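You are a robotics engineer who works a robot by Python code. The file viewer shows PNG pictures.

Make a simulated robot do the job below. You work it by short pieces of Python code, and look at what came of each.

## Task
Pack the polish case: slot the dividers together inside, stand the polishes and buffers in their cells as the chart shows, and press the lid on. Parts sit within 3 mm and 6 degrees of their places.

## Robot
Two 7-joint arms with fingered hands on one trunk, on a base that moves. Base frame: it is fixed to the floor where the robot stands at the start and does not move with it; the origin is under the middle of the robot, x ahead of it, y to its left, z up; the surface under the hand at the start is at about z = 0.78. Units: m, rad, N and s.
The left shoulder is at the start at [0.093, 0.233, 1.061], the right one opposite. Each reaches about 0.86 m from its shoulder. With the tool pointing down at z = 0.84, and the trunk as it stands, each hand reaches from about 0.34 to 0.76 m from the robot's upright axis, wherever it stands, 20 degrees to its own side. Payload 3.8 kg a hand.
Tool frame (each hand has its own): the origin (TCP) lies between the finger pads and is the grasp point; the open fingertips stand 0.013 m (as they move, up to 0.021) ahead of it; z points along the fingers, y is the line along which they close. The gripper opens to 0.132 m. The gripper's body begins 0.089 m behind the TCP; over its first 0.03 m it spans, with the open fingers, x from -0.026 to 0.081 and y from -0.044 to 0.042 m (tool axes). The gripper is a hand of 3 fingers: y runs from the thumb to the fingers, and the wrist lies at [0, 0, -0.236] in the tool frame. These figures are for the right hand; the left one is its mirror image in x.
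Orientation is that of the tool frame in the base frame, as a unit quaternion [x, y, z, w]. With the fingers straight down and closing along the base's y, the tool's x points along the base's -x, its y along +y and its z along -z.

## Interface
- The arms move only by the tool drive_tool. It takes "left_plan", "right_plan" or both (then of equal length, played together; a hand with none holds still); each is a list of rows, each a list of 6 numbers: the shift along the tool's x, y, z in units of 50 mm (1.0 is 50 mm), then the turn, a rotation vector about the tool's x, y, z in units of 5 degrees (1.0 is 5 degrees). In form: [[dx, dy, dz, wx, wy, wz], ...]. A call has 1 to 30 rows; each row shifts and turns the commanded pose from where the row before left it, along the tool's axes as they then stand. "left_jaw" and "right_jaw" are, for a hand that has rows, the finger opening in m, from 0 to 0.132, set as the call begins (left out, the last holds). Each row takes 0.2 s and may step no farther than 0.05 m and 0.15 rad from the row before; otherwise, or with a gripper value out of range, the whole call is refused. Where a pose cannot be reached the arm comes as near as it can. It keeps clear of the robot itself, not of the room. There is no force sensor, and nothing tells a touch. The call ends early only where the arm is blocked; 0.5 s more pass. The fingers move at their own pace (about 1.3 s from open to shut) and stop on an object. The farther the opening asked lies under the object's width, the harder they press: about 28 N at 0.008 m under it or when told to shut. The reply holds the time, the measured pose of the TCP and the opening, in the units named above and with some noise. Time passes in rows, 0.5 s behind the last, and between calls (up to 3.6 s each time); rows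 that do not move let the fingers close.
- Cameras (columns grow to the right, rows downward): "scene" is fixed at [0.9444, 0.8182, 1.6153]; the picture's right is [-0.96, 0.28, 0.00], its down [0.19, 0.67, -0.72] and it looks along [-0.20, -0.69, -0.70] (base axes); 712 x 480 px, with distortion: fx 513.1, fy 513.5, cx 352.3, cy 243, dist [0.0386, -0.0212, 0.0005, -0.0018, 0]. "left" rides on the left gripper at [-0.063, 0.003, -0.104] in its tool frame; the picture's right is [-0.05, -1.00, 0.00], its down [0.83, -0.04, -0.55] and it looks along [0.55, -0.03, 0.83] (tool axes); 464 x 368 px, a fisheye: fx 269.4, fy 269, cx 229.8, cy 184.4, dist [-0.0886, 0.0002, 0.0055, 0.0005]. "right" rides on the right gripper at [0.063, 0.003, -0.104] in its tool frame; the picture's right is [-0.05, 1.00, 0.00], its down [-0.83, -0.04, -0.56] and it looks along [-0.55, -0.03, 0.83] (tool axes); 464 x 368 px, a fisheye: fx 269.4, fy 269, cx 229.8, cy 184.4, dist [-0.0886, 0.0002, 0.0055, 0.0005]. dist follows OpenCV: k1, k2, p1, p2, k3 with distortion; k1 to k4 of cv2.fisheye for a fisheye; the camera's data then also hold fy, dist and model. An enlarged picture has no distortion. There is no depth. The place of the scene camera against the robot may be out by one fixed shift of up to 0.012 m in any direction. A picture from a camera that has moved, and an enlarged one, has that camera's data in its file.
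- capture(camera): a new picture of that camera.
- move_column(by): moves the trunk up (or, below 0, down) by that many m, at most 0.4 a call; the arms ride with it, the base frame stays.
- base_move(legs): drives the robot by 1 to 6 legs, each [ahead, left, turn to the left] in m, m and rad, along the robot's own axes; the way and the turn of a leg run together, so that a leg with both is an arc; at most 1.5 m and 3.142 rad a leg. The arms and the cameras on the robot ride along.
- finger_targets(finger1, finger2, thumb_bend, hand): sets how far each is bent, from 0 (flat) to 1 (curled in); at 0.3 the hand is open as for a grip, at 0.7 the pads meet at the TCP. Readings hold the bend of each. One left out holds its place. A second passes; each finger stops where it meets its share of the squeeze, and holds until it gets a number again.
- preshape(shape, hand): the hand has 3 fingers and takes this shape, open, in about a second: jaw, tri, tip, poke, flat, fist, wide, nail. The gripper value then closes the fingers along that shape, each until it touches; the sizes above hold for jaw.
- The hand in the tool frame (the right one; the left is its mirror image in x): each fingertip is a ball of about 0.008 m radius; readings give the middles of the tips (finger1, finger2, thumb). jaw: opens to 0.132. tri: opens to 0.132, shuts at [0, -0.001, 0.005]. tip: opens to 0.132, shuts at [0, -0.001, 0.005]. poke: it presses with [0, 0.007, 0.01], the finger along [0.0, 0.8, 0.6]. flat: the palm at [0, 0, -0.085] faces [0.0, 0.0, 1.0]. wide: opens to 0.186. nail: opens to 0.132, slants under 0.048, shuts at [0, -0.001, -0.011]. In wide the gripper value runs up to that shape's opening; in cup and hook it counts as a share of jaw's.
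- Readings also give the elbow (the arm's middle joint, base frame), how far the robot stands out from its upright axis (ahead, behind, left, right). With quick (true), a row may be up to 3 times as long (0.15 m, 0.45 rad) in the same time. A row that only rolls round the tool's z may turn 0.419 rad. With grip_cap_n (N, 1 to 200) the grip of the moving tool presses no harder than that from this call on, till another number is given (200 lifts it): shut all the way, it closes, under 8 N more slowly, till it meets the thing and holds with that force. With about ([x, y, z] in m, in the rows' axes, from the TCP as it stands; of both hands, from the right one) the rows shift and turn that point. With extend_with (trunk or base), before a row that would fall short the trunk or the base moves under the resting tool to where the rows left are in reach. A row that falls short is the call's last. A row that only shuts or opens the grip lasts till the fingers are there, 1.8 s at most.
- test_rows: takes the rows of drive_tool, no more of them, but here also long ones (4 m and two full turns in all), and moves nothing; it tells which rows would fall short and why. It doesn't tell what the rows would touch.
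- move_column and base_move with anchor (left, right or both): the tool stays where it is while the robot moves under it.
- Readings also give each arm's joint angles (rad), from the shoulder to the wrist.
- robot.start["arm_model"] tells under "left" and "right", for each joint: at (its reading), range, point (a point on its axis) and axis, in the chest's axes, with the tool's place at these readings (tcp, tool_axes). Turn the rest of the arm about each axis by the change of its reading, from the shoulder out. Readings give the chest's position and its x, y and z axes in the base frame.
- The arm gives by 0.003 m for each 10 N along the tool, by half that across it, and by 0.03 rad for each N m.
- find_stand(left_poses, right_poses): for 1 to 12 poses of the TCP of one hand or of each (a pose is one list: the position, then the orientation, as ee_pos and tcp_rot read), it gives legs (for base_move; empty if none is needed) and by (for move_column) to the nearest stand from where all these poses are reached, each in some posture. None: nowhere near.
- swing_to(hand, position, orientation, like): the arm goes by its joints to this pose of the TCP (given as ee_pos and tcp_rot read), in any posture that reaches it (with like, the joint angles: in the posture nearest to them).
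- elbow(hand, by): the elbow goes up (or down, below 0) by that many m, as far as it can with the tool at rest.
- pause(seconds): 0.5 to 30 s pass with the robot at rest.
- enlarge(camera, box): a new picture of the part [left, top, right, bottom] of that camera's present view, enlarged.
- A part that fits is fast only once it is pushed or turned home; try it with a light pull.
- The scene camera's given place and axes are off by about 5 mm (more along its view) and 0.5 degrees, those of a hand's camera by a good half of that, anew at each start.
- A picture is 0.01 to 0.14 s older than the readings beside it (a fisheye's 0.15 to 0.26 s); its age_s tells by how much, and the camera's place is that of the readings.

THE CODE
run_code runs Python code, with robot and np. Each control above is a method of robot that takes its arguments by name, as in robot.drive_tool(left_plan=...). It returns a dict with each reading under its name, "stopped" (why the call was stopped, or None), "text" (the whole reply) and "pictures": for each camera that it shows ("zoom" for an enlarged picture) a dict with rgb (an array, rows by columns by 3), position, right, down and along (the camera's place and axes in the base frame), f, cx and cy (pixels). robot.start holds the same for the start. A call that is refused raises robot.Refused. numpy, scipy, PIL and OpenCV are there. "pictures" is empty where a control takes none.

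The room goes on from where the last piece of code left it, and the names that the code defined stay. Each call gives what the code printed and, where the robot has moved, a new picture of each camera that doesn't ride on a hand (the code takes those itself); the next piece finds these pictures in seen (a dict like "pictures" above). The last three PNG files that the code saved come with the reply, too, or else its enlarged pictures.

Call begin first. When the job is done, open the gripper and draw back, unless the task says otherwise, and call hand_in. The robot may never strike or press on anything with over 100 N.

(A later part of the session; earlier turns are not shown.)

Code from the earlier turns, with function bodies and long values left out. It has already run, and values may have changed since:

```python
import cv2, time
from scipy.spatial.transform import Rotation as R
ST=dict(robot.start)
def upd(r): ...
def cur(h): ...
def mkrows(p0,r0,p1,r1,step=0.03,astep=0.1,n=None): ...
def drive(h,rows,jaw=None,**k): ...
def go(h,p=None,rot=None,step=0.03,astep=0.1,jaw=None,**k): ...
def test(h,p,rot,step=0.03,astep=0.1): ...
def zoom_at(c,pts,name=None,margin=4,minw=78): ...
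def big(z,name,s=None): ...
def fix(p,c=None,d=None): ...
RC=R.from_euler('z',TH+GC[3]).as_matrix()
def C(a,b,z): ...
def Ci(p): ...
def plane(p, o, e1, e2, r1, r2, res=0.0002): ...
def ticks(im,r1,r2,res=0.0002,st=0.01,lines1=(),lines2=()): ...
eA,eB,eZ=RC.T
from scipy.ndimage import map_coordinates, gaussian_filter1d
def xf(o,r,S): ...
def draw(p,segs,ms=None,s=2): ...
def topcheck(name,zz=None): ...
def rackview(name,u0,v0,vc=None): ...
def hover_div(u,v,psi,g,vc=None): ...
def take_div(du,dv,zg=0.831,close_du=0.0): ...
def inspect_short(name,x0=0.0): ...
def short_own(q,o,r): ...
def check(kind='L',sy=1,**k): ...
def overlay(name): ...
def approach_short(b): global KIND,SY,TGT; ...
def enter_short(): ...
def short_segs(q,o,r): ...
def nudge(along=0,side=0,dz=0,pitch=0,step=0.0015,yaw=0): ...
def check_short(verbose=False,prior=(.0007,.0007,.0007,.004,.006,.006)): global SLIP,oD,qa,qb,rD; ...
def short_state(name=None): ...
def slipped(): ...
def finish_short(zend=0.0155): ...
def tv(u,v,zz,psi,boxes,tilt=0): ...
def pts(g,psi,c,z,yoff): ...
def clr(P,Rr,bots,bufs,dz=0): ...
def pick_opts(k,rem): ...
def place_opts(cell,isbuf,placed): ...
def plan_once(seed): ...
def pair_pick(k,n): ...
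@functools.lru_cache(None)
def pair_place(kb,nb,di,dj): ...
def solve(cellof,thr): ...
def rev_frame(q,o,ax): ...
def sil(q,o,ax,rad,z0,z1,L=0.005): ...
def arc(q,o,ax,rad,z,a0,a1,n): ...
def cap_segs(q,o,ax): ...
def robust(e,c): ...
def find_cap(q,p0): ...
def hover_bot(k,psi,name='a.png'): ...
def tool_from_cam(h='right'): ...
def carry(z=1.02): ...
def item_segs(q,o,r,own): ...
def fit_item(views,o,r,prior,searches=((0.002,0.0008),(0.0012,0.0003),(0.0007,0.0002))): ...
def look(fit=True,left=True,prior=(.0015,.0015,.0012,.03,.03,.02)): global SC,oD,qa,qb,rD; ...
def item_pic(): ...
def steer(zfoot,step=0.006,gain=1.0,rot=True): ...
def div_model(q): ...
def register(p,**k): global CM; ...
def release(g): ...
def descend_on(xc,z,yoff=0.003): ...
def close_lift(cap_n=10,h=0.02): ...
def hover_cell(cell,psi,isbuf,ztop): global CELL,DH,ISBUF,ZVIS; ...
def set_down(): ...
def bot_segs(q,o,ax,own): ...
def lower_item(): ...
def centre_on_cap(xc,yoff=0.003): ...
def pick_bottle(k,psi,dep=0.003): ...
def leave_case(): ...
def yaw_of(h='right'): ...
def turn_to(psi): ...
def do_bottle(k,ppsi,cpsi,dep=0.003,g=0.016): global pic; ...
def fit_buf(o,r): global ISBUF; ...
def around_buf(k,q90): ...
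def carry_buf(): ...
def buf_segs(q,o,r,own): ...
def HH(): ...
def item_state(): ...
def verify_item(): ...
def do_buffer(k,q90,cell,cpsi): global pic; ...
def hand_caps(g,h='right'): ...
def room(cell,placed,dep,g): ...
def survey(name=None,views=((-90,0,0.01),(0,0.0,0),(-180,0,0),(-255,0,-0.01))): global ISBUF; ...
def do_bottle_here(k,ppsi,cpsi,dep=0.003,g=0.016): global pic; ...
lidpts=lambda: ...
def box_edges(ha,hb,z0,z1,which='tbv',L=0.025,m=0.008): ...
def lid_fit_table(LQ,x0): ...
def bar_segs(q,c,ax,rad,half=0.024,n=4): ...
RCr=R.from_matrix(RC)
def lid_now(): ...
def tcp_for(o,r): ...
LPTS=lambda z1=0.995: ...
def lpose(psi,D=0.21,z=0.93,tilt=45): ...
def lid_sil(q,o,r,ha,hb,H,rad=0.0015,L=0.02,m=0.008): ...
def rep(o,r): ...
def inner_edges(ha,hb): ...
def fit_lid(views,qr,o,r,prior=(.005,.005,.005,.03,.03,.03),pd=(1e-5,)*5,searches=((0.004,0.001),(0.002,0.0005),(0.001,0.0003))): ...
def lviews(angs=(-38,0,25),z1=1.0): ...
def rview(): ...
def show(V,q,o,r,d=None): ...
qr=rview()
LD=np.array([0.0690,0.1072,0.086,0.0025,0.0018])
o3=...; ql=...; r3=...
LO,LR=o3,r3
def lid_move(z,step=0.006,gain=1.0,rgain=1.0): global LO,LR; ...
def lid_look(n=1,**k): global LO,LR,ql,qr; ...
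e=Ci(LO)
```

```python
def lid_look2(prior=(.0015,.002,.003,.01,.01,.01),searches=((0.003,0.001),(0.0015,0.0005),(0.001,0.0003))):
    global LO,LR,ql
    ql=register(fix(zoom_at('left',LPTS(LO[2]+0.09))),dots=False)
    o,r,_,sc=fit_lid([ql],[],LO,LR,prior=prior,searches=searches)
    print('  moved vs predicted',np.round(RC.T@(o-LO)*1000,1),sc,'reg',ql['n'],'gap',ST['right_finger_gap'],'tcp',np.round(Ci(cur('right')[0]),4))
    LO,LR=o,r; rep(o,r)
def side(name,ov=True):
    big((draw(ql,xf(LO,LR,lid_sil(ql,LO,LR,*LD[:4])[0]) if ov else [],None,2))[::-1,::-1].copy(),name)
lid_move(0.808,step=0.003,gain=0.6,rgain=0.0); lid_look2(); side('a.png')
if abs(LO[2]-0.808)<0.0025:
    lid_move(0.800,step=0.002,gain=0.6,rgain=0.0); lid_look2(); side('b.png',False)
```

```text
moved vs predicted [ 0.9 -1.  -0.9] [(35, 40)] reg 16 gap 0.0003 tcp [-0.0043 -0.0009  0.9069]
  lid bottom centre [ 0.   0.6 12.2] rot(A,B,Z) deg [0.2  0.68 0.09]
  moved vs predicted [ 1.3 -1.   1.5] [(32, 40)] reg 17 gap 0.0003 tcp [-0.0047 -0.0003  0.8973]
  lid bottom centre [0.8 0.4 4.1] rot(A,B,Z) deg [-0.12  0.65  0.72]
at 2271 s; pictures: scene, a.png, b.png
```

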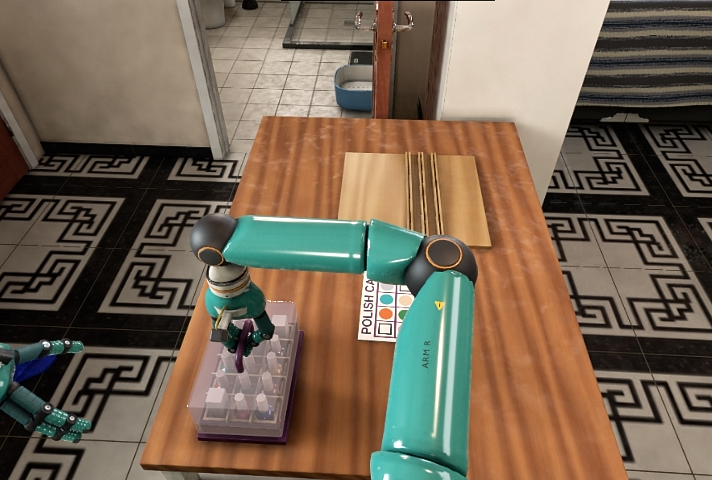

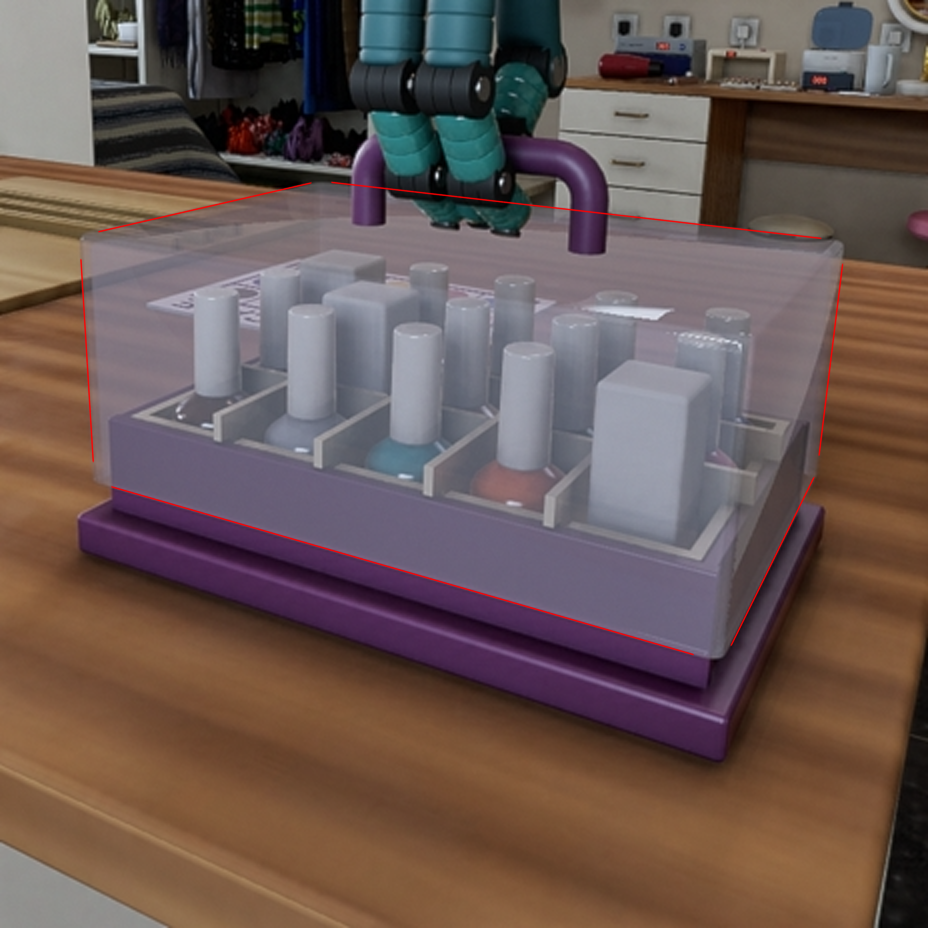

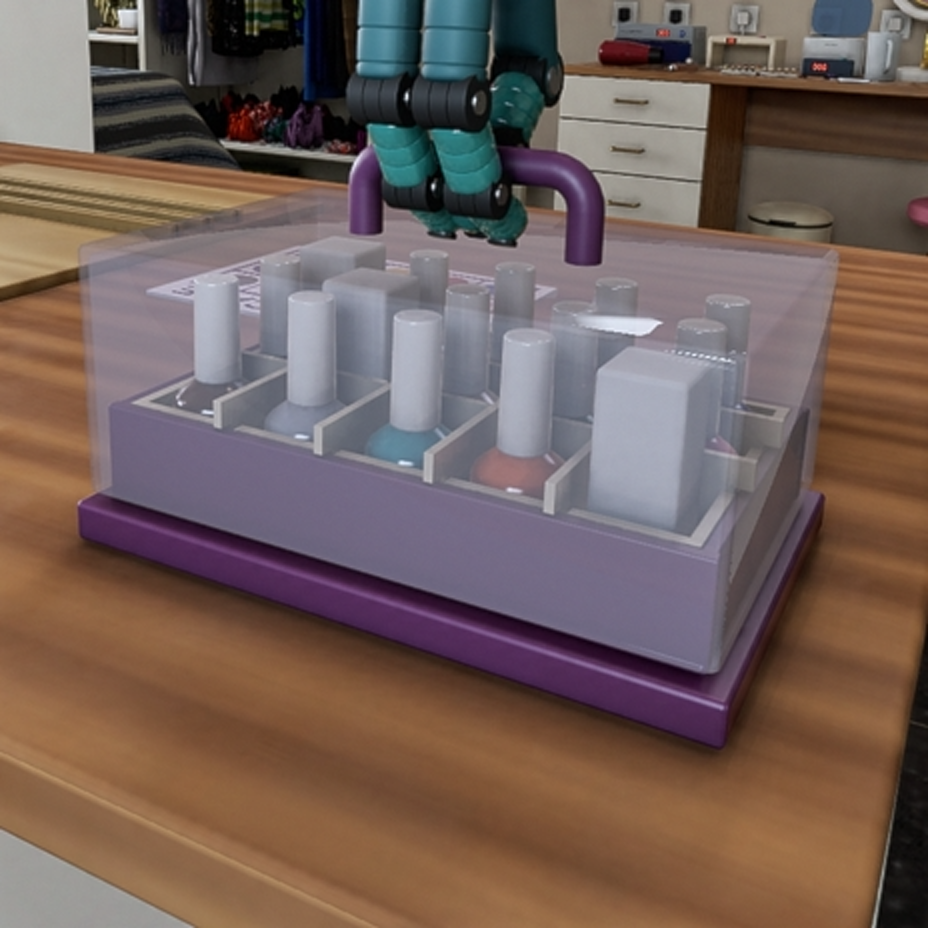

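```python
def rawz(dz,n=1,wait=0.6):
    p,r=cur('right'); d=r.inv().apply([0,0,dz])/0.05/n
    res=upd(robot.drive_tool(right_plan=[[float(d[0]),float(d[1]),float(d[2]),0,0,0]]*n)); 
    if res.get('stopped'): print('STOP',res['stopped'])
    upd(robot.pause(seconds=wait)); return res
for i in range(2):
    rawz(-0.002); LO=LO+[0,0,-0.001]; lid_look2(); print(ST['right_fingertips'])
side('a.png',False)
```

```text
moved vs predicted [-1.  -0.6  1. ] [(28, 40)] reg 17 gap 0.0003 tcp [-0.003  -0.0021  0.8955]
  lid bottom centre [-0.2 -0.2  4.1] rot(A,B,Z) deg [0.25 2.84 0.29]
[[0.0124, 0.0025, 0.0022], [-0.012, 0.0003, 0.0019], [-0.001, 0.0006, -0.0006]]
  moved vs predicted [-1.1 -0.4  0.2] [(25, 40)] reg 17 gap 0.0003 tcp [-0.0048 -0.0023  0.8936]
  lid bottom centre [-1.2 -0.7  3.2] rot(A,B,Z) deg [0.23 3.66 0.39]
[[0.0124, 0.0025, 0.0022], [-0.012, 0.0003, 0.0019], [-0.001, 0.0006, -0.0006]]
at 2274 s; pictures: scene, a.png
```

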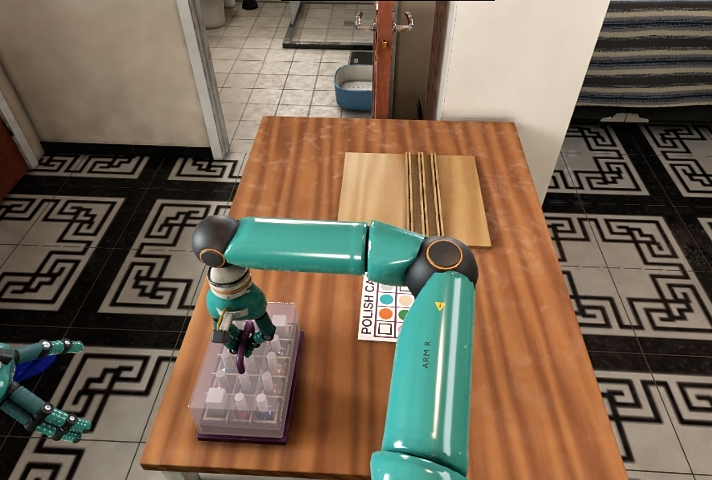

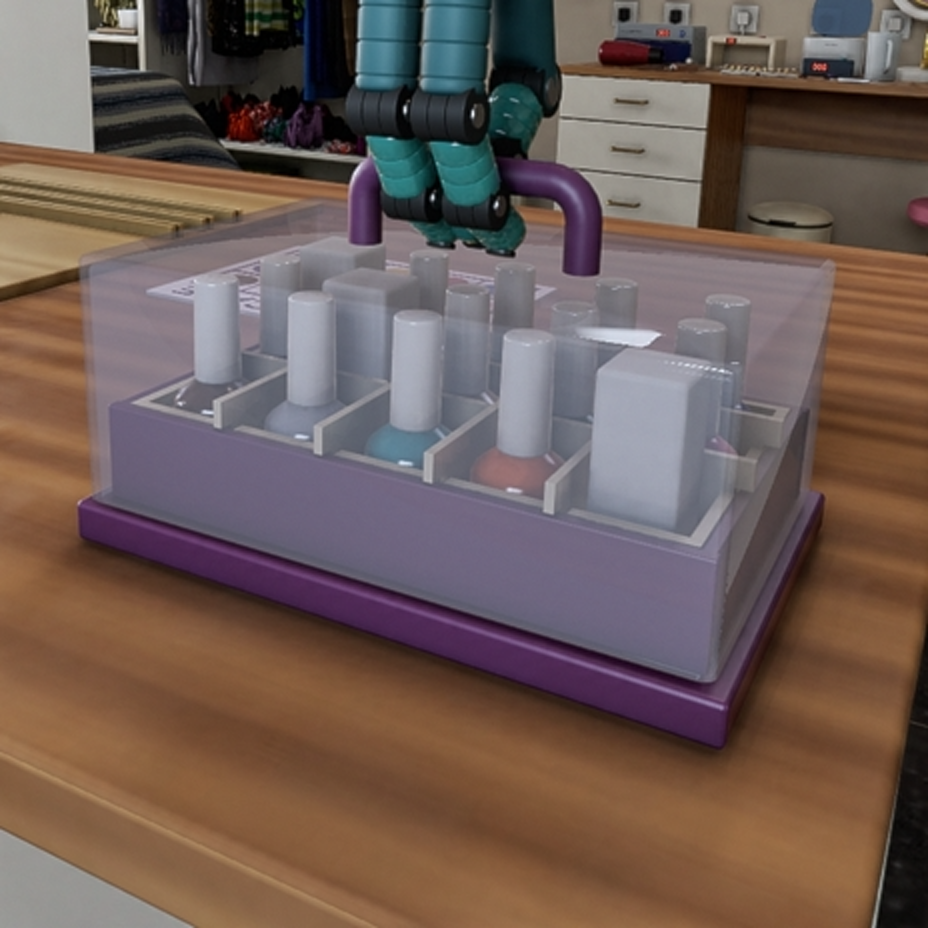

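```python
print(test('left',*lpose(0,0.21,0.845,48))[:150])
go('left',*lpose(0,0.24,0.90,45),step=0.025); go('left',*lpose(0,0.21,0.845,48),step=0.02); upd(robot.pause(seconds=0.7))
def lowlook(name,a=0.069):
    global ql
    ql=register(fix(zoom_at('left',[C(x,y,zz) for x in(-.07,.075) for y in(-.115,.115) for zz in(0.78,0.89)])),dots=False)
    r1=(-.125,.125); r2=(0.778,0.92)
    im=ticks(plane(ql,C(a,0,0),eB,eZ,r1,r2,0.0002),r1,r2,0.0002)
    if name: big(im,name)
    return im
im0=lowlook('a.png'); print(Ci(ql['position']),ql['n'])
```

```text
every row is in reach
left fingertips at the last pose, as now bent (base frame): [[1.21, 0.3, 0.834], [1.195, 0.306, 0.852], [1.154, 0.162, 0.844]]
[0.3211 0.0038 0.8702] 18
at 2277 s; pictures: scene, a.png
```

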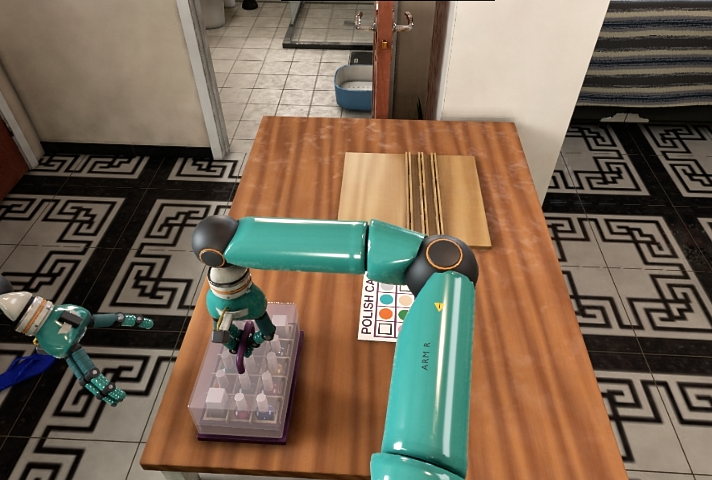

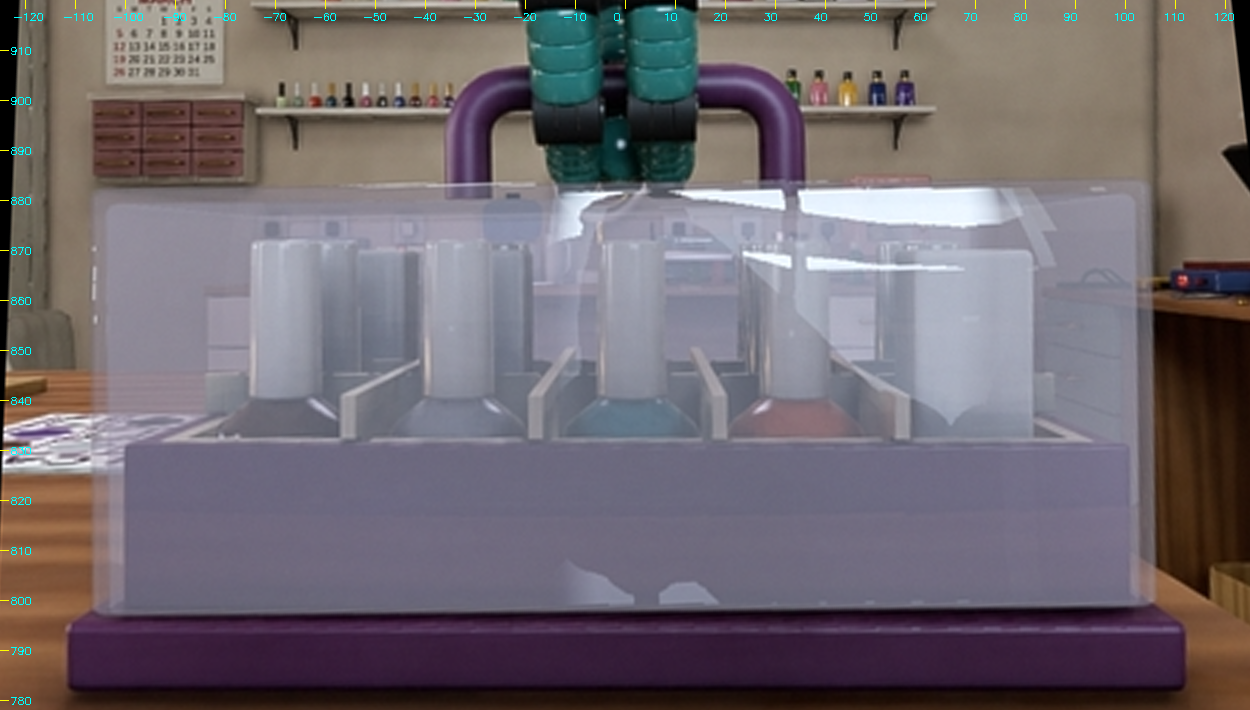

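```python
def lid_edges_z(im):
    g=im.astype(float).mean(2); out=[]
    for b0,b1 in((-0.098,-0.07),(-0.03,0.03),(0.07,0.098)):
        c=g[:,int((b0+.125)/0.0002):int((b1+.125)/0.0002)].mean(1); z=0.92-np.arange(len(c))*0.0002
        d=gaussian_filter1d(c,2,order=1); m=(z>0.79)&(z<0.806)
        out.append(round(z[m][np.argmin(d[m])]*1000,1))
    return out
def tz(n=3):
    zs=[]
    for i in range(n): upd(robot.pause(seconds=0.5)); zs.append(cur('right')[0][2])
    return np.mean(zs)
z0=tz(); cmd=0; print('start',round(z0,4),lid_edges_z(im0))
for i in range(3):
    rawz(-0.002); cmd-=0.002; z=cur('right')[0][2]; im=lowlook(None)
    print('cmd',round(cmd,4),'moved',round(z-z0,4),'lid edge',lid_edges_z(im),ST['right_fingertips'])
big(im,'a.png')
```

```text
start 0.8936 [np.float64(797.2), np.float64(797.8), np.float64(798.6)]
cmd -0.002 moved -0.0015 lid edge [np.float64(796.8), np.float64(796.6), np.float64(796.6)] [[0.0124, 0.0025, 0.0022], [-0.012, 0.0003, 0.0019], [-0.001, 0.0006, -0.0006]]
cmd -0.004 moved -0.0014 lid edge [np.float64(796.8), np.float64(796.6), np.float64(796.6)] [[0.0124, 0.0025, 0.0022], [-0.013, 0.0001, 0.0017], [-0.001, 0.0006, -0.0006]]
cmd -0.006 moved -0.0016 lid edge [np.float64(796.8), np.float64(796.6), np.float64(796.6)] [[0.0117, 0.0005, 0.0021], [-0.013, 0.0001, 0.0017], [-0.001, 0.0006, -0.0006]]
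at 2281 s; pictures: scene, a.png
```

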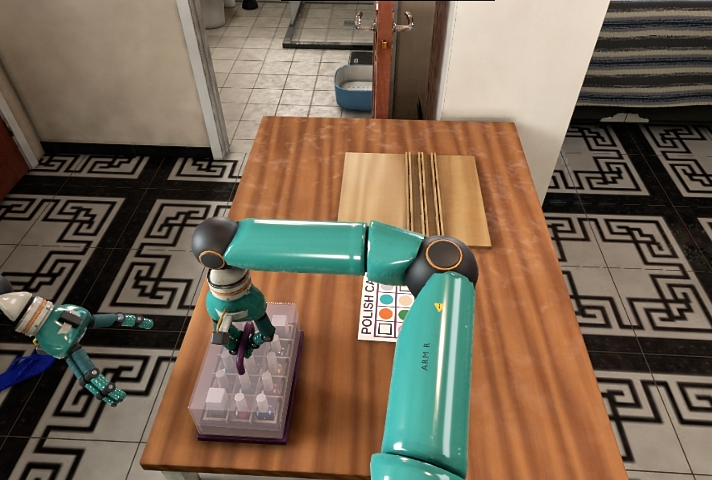

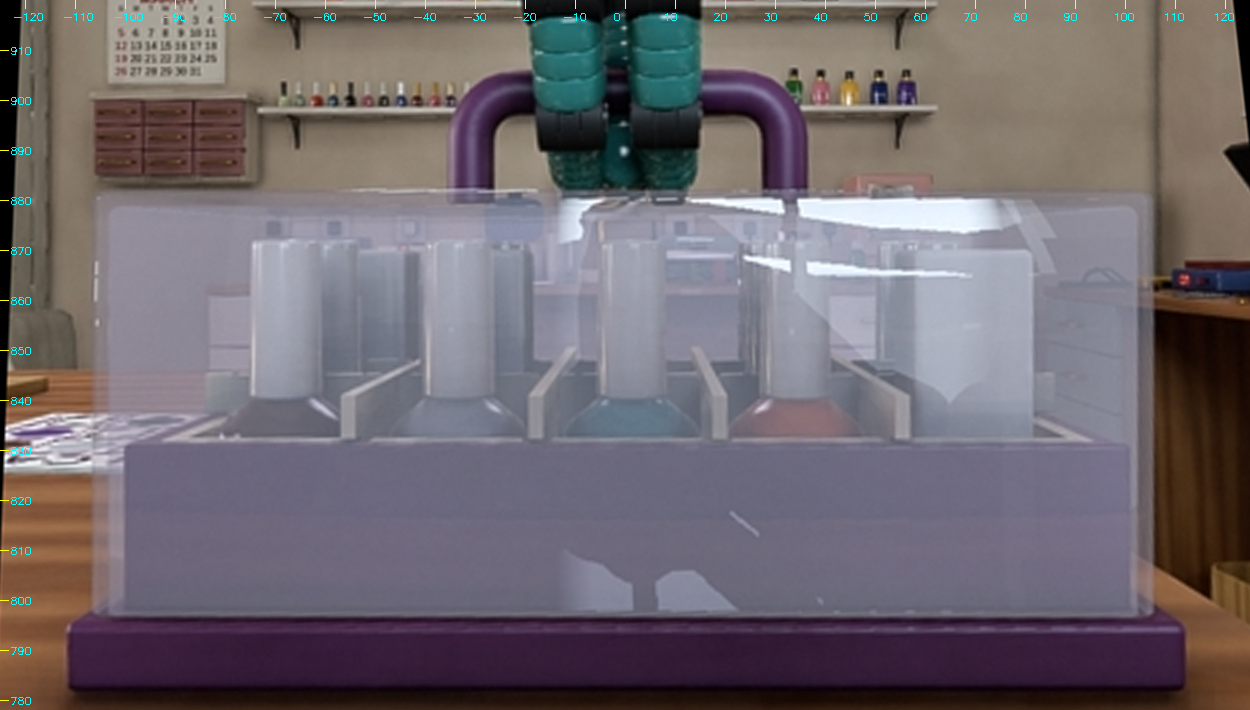

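```python
for i in range(3):
    res=rawz(-0.0023); cmd-=0.0023; z=cur('right')[0][2]; im=lowlook(None)
    print('cmd',round(cmd,4),'moved',round(z-z0,4),'F~%.0f'%((z-z0-cmd)/0.0003),'lid edge',[float(x) for x in lid_edges_z(im)],np.round(Ci(cur('right')[0]),4),ST['right_fingertips'])
    if res.get('stopped'): break
big(im,'a.png')
```

```text
cmd -0.0083 moved -0.0019 F~21 lid edge [796.8, 796.6, 796.6] [-0.0045 -0.0019  0.8917] [[0.0117, 0.0005, 0.0021], [-0.0119, 0.0003, 0.0011], [-0.001, 0.0006, -0.0006]]
cmd -0.0106 moved -0.0021 F~28 lid edge [796.6, 796.6, 796.6] [-0.0025 -0.0018  0.8915] [[0.0126, 0.0008, 0.0009], [-0.0119, 0.0003, 0.0011], [-0.001, 0.0006, -0.0006]]
cmd -0.0129 moved -0.0023 F~35 lid edge [796.6, 796.6, 796.6] [-0.0023 -0.0019  0.8913] [[0.0126, 0.0008, 0.0009], [-0.0122, -0.0013, 0.0005], [-0.001, 0.0006, -0.0006]]
at 2285 s; pictures: scene, a.png
```

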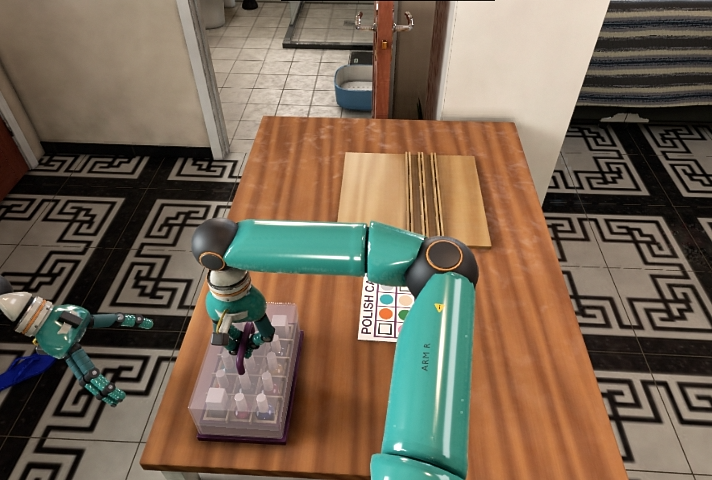

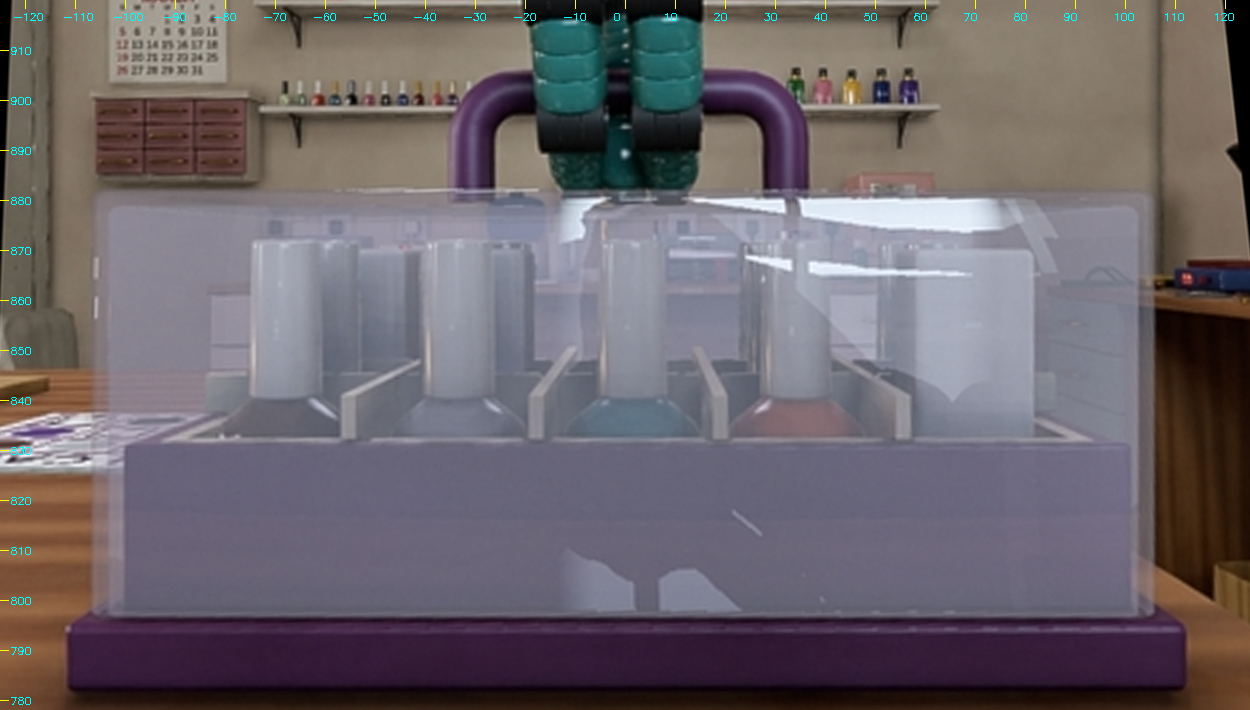

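```python
def ratio_z(im,zlo,zhi,b0,b1,sign):
    g=im.astype(float).mean(2); c=g[:,int((b0+.125)/0.0002):int((b1+.125)/0.0002)].mean(1); z=0.92-np.arange(len(c))*0.0002
    d=gaussian_filter1d(c,2,order=1)*sign; m=np.where((z>zlo)&(z<zhi))[0]; j=m[np.argmax(d[m])]
    dj=0.5*(d[j-1]-d[j+1])/(d[j-1]-2*d[j]+d[j+1]); return round(float((z[j]-dj*0.0002)*1000),2)
def state(im): return 'lid edge',[ratio_z(im,0.79,0.806,a,b,-1) for a,b in((-0.098,-0.07),(0.07,0.098))],'plate foot',[ratio_z(im,0.779,0.789,a,b,1) for a,b in((-0.098,-0.07),(0.07,0.098))]
upd(robot.pause(seconds=1.0))
print(state(im))
rawz(0.0109,n=5); cmd+=0.0109
im=lowlook(None); print('cmd',round(cmd,4),'moved',round(cur('right')[0][2]-z0,4),state(im))
for i in range(4):
    rawz(0.00125); cmd+=0.00125; z=cur('right')[0][2]; im=lowlook(None)
    print('cmd',round(cmd,4),'moved',round(z-z0,4),state(im),'reg d',np.round(ql['d'][:3]*1000,1),ST['right_finger_gap'])
    if state(im)[1][0]>797.6 or state(im)[1][1]>797.6: break
big(im,'a.png')
```

```text
('lid edge', [796.67, 796.58], 'plate foot', [779.15, 779.22])
cmd -0.002 moved -0.0014 ('lid edge', [796.66, 796.73], 'plate foot', [779.02, 779.03])
cmd -0.0008 moved 0.0001 ('lid edge', [796.92, 798.04], 'plate foot', [779.09, 779.1]) reg d [0.2 0.8 1.7] 0.0
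at 2289 s; pictures: scene, a.png
```

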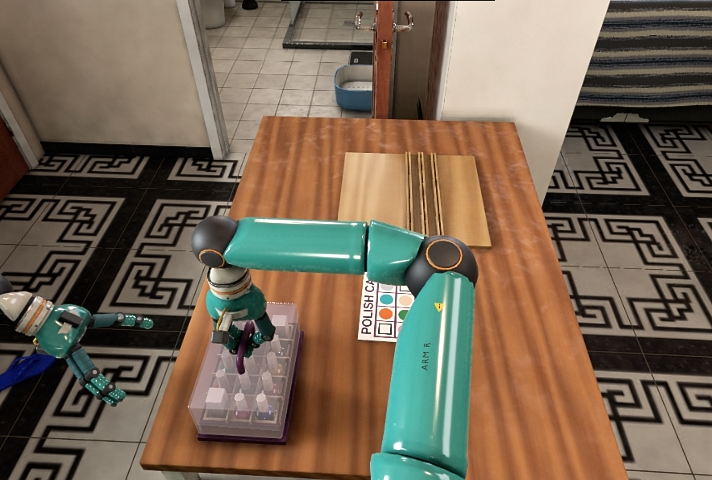

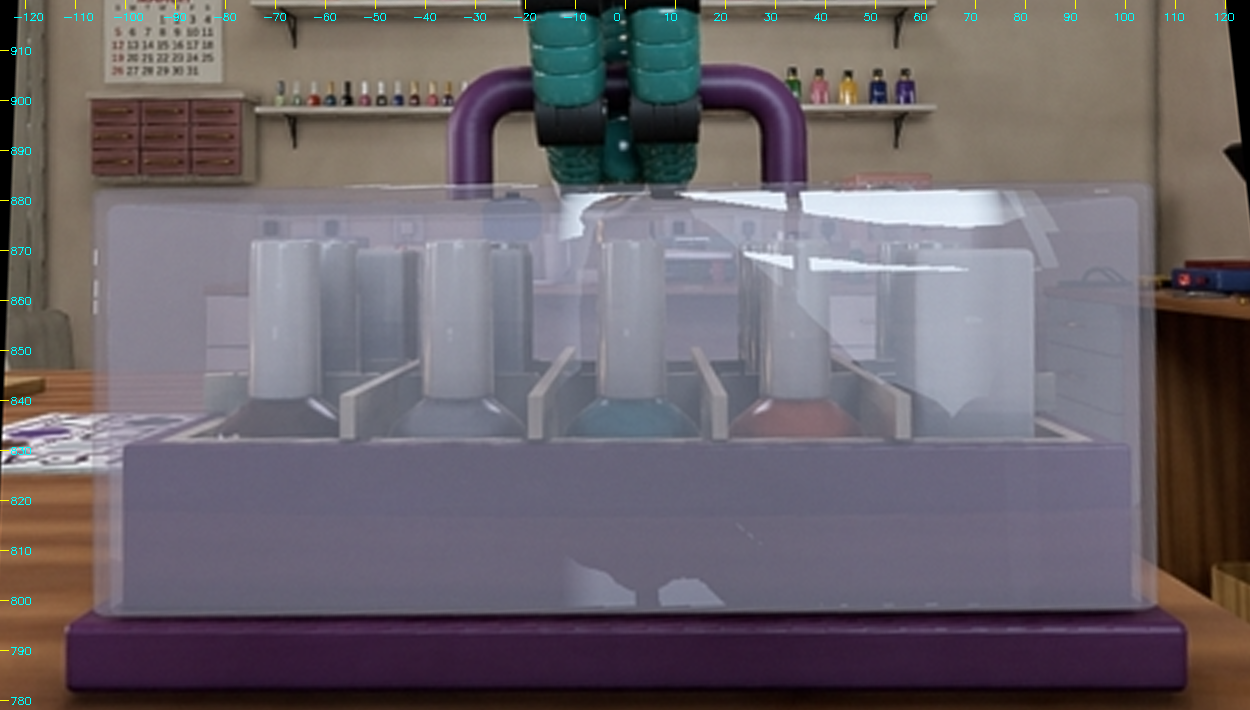

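```python
for i in range(2):
    rawz(0.00125); cmd+=0.00125; z=cur('right')[0][2]; im=lowlook(None)
    print('cmd',round(cmd,4),'moved',round(z-z0,4),state(im),'reg d',np.round(ql['d'][:3]*1000,1),ST['right_finger_gap'])
big(im,'a.png')
```

```text
cmd 0.0005 moved 0.0004 ('lid edge', [798.12, 799.76], 'plate foot', [779.08, 779.11]) reg d [0.2 0.9 1.6] 0.0
cmd 0.0018 moved 0.0031 ('lid edge', [799.32, 801.13], 'plate foot', [779.11, 779.1]) reg d [0.2 0.8 1.6] 0.0
at 2291 s; pictures: scene, a.png
```

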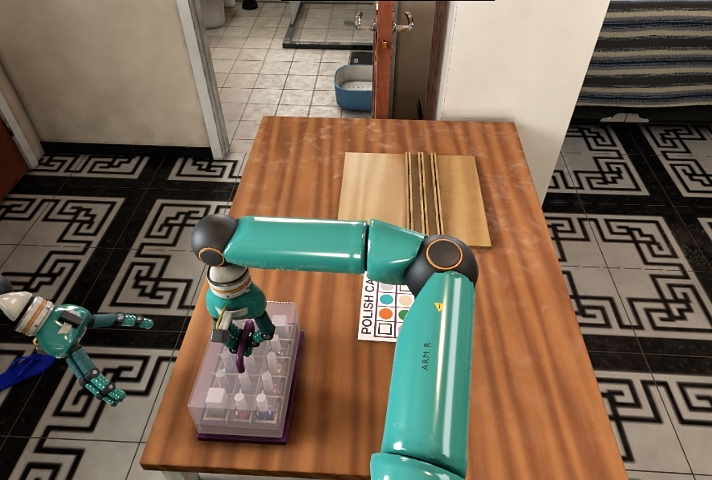

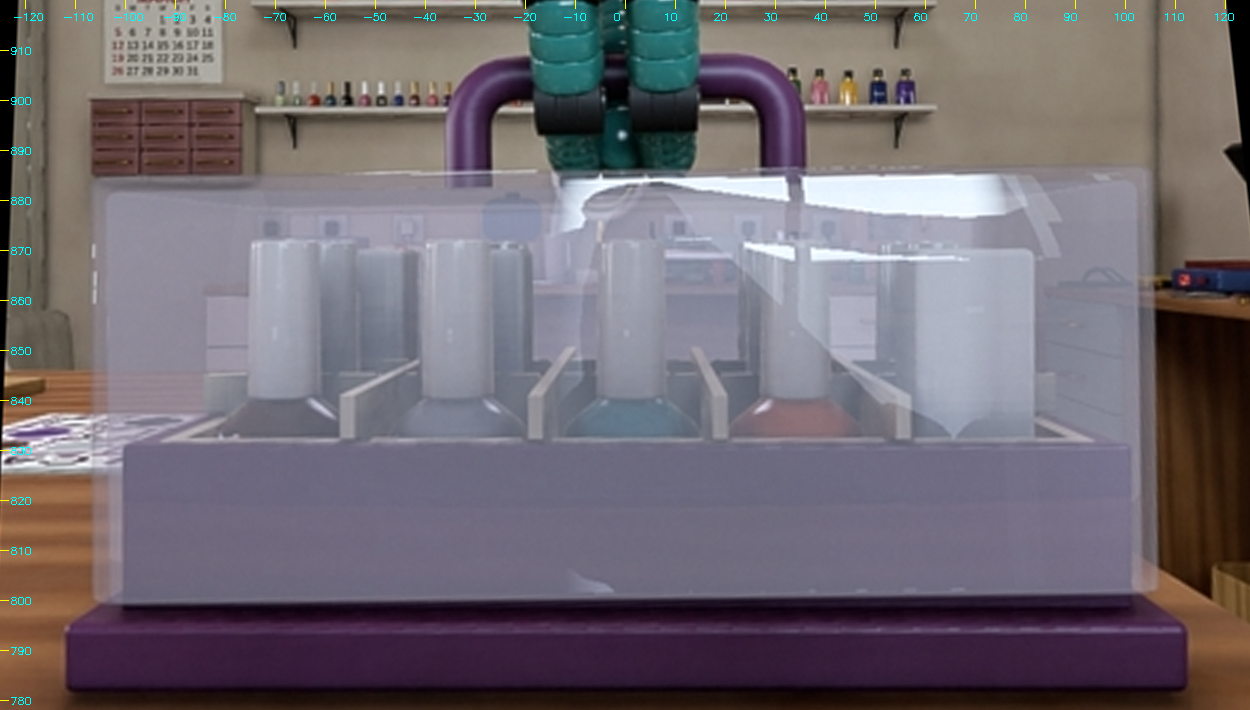

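```python
rawz(-0.005,n=3); cmd-=0.005
im=lowlook(None); print('cmd',round(cmd,4),state(im)); VL=[ql]
go('left',*lpose(0,0.24,0.90,45),step=0.025)
for a in (25,-20,-38):
    go('left',*lpose(a,0.25,0.90,42),step=0.025); upd(robot.pause(seconds=0.6))
    VL.append(register(fix(zoom_at('left',LPTS(0.89))),dots=False))
qw=register(fix(robot.enlarge(camera='right',box=[70,0,390,300])['pictures']['zoom'],'right'),dots=False,verbose=True)
print([v['n'] for v in VL])
o4,r4,d4,sc=fit_lid(VL+[qw],[],C(0,0,0.7962),RCr,prior=(.003,.003,.0005,.002,.002,.03),pd=(.002,.002,.002,.001,1e-5),searches=((0.003,0.001),(0.0015,0.0005),(0.001,0.0003))); rep(o4,r4); print(d4,sc)
ims=[cv2.resize(draw(v,xf(o4,r4,lid_sil(v,o4,r4,*d4[:4])[0]),None,2)[::-1,::-1].copy(),(760,760)) for v in VL]
big(np.hstack([ims[1],ims[3]]),'a.png')
big(draw(qw,xf(o4,r4,lid_sil(qw,o4,r4,*d4[:4])[0]),None,2),'b.png')
z=zoom_at('scene',[C(x,0.11,zz) for x in(-.08,.08) for zz in(0.78,0.84)]); big(z,'c.png',1.6)
```

```text
cmd -0.0033 ('lid edge', [796.63, 796.41], 'plate foot', [779.0, 779.04])
go: off by [ 0.0311  0.053  -0.0011] 0.2480640379464845
reg None 11 16 0 d [-0.07 -0.48 -1.05  0.14  0.54 -0.89] med 4.9e-05
[14, 16, 16, 16]
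  lid bottom centre [ 1.9 -0.6  0. ] rot(A,B,Z) deg [ 0.02  0.01 -0.03]
[0.0688 0.1068 0.0864 0.0023 0.0018] [(21, 28), (29, 40), (32, 40), (32, 40), (16, 32)]
at 2300 s; pictures: scene, a.png, b.png, c.png
```

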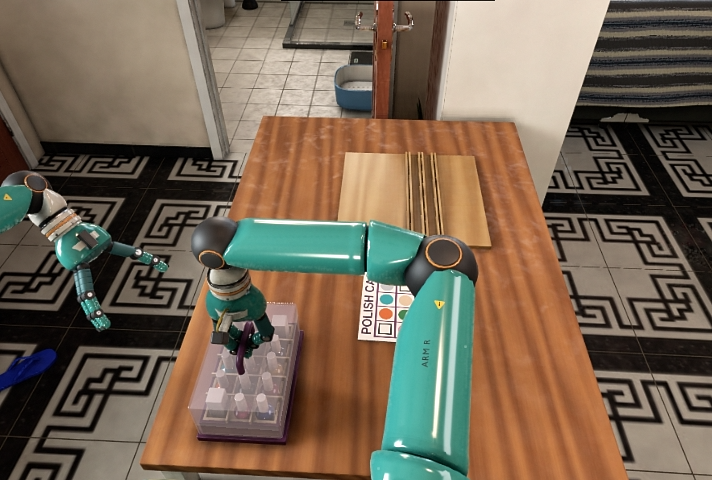

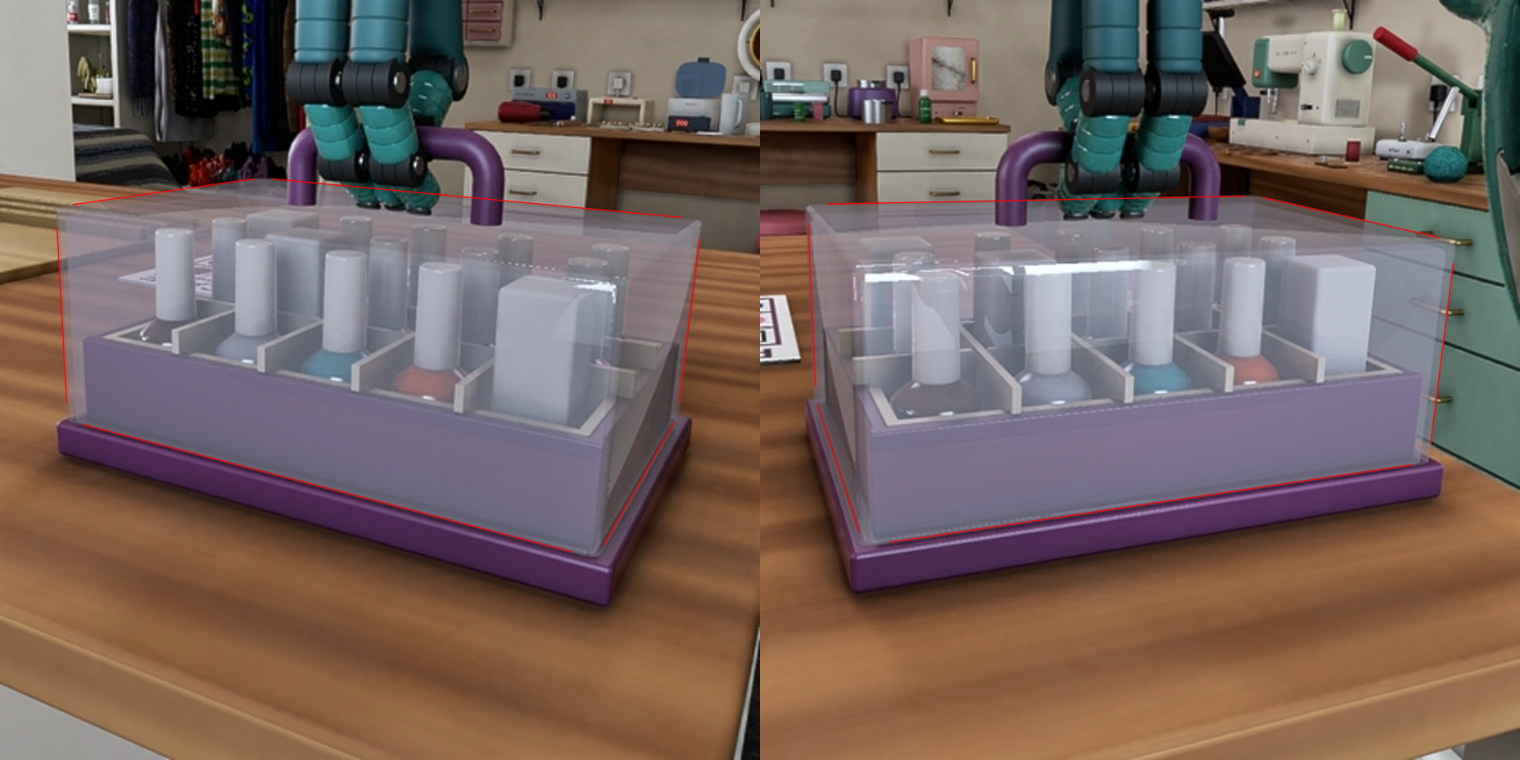

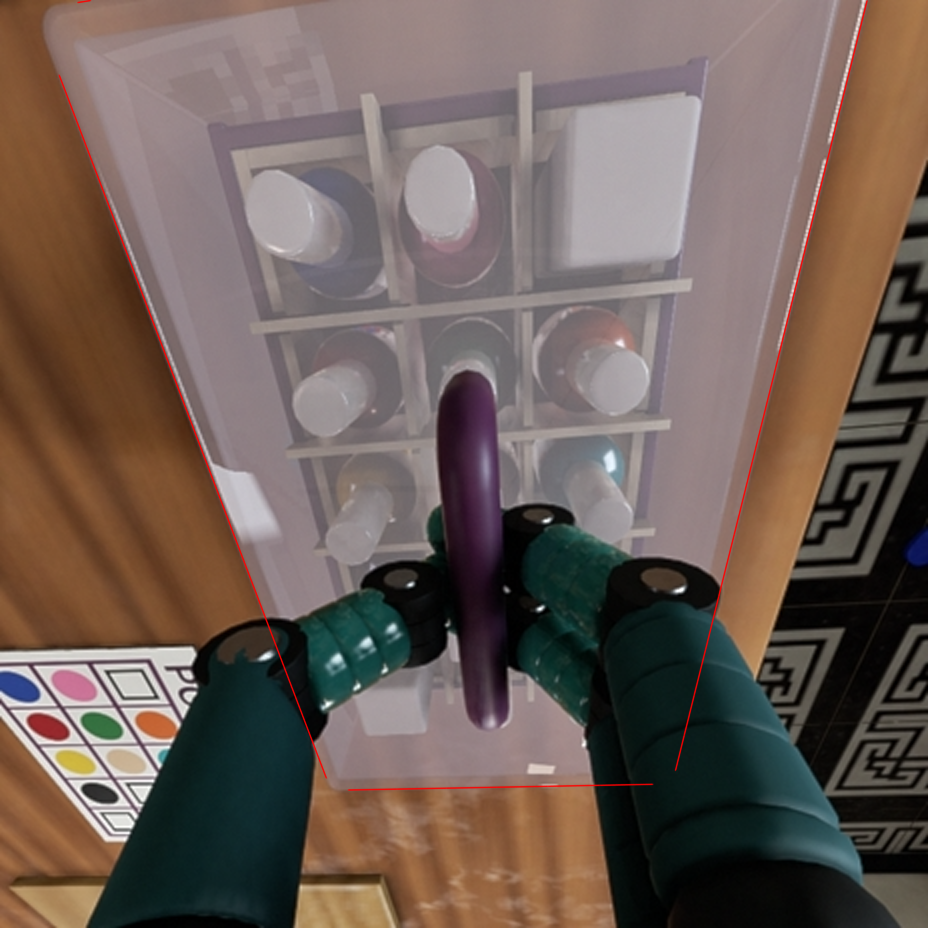

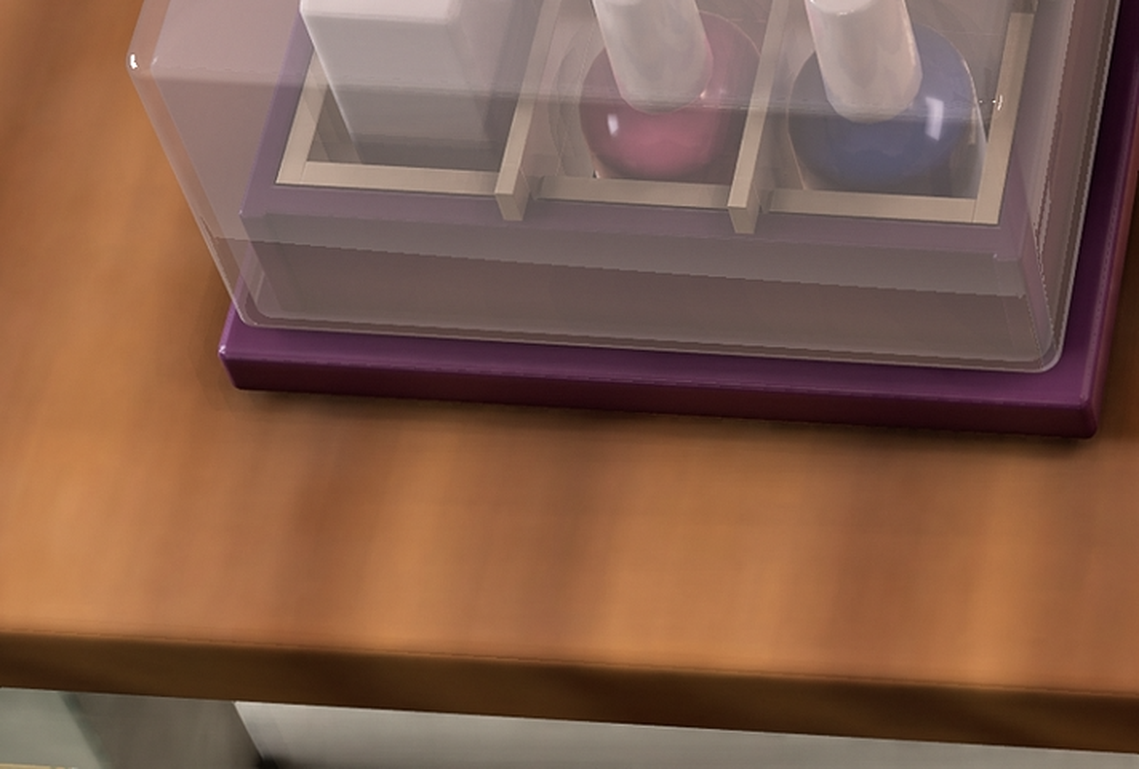

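```python
go('left',*lpose(-10,0.25,0.90,42),step=0.025); go('left',*lpose(0,0.24,0.90,45),step=0.025); go('left',*lpose(0,0.21,0.845,48),step=0.02); upd(robot.pause(seconds=0.7))
LD=np.r_[d4]
def rawmove(d,n=1,rv=None,wait=0.6):
    p,r=cur('right'); dd=r.inv().apply(d)/0.05/n; w=np.zeros(3) if rv is None else r.inv().apply(rv)/np.radians(5)/n
    res=upd(robot.drive_tool(right_plan=[[float(x) for x in np.r_[dd,w]]]*n))
    if res.get('stopped'): print('STOP',res['stopped'])
    upd(robot.pause(seconds=wait)); return res
def rest_fit(o=None,level=True):
    global LO,LR,qw,im
    im=lowlook(None)
    qw=register(fix(robot.enlarge(camera='right',box=[70,0,390,300])['pictures']['zoom'],'right'),dots=False)
    pr=(.003,.003,.0005,.002,.002,.03) if level else (.003,.003,.003,.02,.02,.03)
    LO,LR,_,sc=fit_lid([ql,qw],[],C(0,0,0.7962) if o is None else o,RCr,prior=pr,searches=((0.003,0.001),(0.0015,0.0005),(0.001,0.0003)))
    rep(LO,LR); print('   ',sc,ql['n'],qw['n'],state(im)[:2],'tcp',np.round(Ci(cur('right')[0])*1000,1))
rest_fit()
rawmove([0,0,0.0045],2); rawmove(-0.0019*eA+0.0005*eB); rawmove([0,0,-0.0045],3)
rest_fit()
```

```text
lid bottom centre [ 1.6 -0.4  0.1] rot(A,B,Z) deg [ 0.01  0.04 -0.39]
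    [(24, 28), (15, 32)] 11 10 ('lid edge', [796.4, 793.49]) tcp [ -5.   -2.6 893. ]
  lid bottom centre [-0.2  0.4  0.2] rot(A,B,Z) deg [ 0.01  0.02 -0.46]
    [(23, 28), (15, 32)] 14 13 ('lid edge', [797.03, 793.62]) tcp [ -6.1  -0.8 892.8]
at 2307 s; pictures: scene, 3664_zoom.png, 3672_zoom.png, 3673_zoom.png
```

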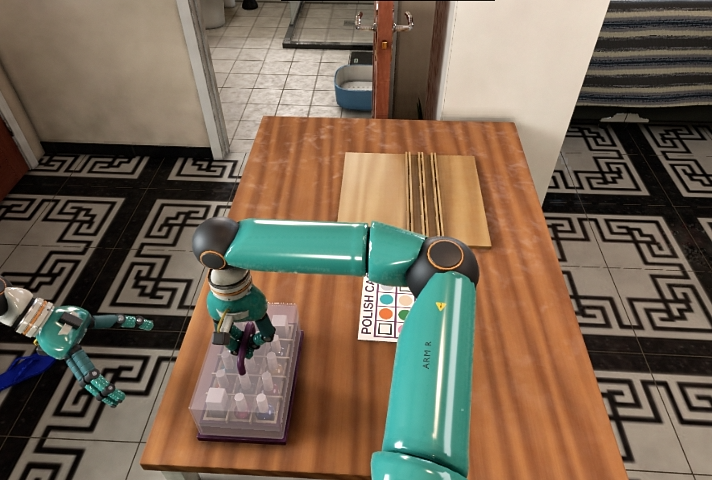

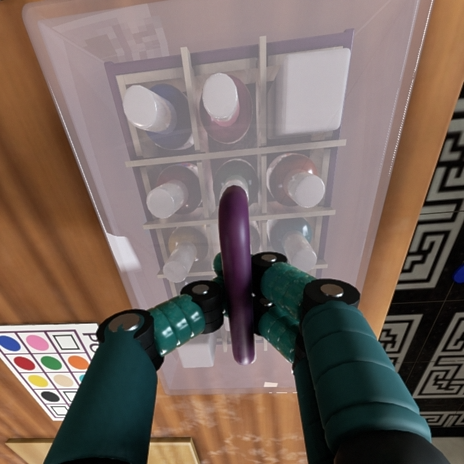

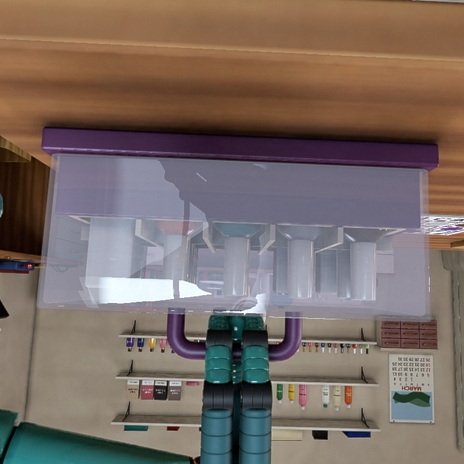

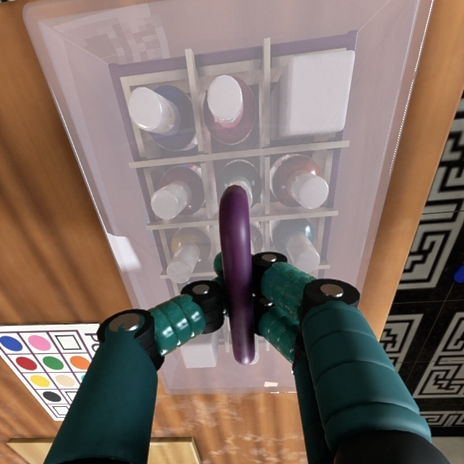

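```python
z1=tz(2); c1=0
F0=(0.0033-0.0021)/0.0003
for i in range(5):
    res=rawz(-0.003,n=2); c1-=0.003; z=cur('right')[0][2]
    print('cmd',round(c1,4),'moved',round(z-z1,4),'F~%.0f'%(F0+(z-z1-c1)/0.0003),np.round(Ci(cur('right')[0]),4),ST['right_fingertips'])
    if res.get('stopped'): break
upd(robot.pause(seconds=1.0))
rest_fit(); big(im,'a.png')
z=zoom_at('scene',[C(x,0.11,zz) for x in(-.08,.08) for zz in(0.78,0.84)]); big(z,'c.png',1.6)
```

```text
cmd -0.003 moved -0.0003 F~13 [-0.0058 -0.0008  0.8925] [[0.0118, 0.0005, 0.0019], [-0.0116, -0.0006, 0.002], [0.0, 0.0009, -0.0002]]
cmd -0.006 moved -0.0003 F~23 [-0.0053 -0.0013  0.8925] [[0.0118, 0.0005, 0.0019], [-0.0116, -0.0006, 0.002], [0.0, 0.0009, -0.0002]]
cmd -0.009 moved -0.0004 F~33 [-0.0051 -0.0013  0.8924] [[0.0117, -0.0012, 0.002], [-0.0116, -0.0013, 0.0013], [0.0, 0.0009, -0.0002]]
cmd -0.012 moved -0.0006 F~42 [-0.0048 -0.0013  0.8922] [[0.0125, -0.0004, 0.0006], [-0.0118, -0.0018, 0.001], [0.0002, 0.0014, -0.0008]]
cmd -0.015 moved -0.0008 F~51 [-0.0048 -0.0013  0.892 ] [[0.0125, -0.0004, 0.0006], [-0.0118, -0.0018, 0.001], [0.0002, 0.0014, -0.0008]]
  lid bottom centre [-0.1  0.3  0.3] rot(A,B,Z) deg [ 0.01  0.11 -0.21]
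    [(23, 28), (15, 32)] 12 12 ('lid edge', [796.89, 793.48]) tcp [ -4.8  -1.3 892. ]
at 2315 s; pictures: scene, a.png, c.png
```

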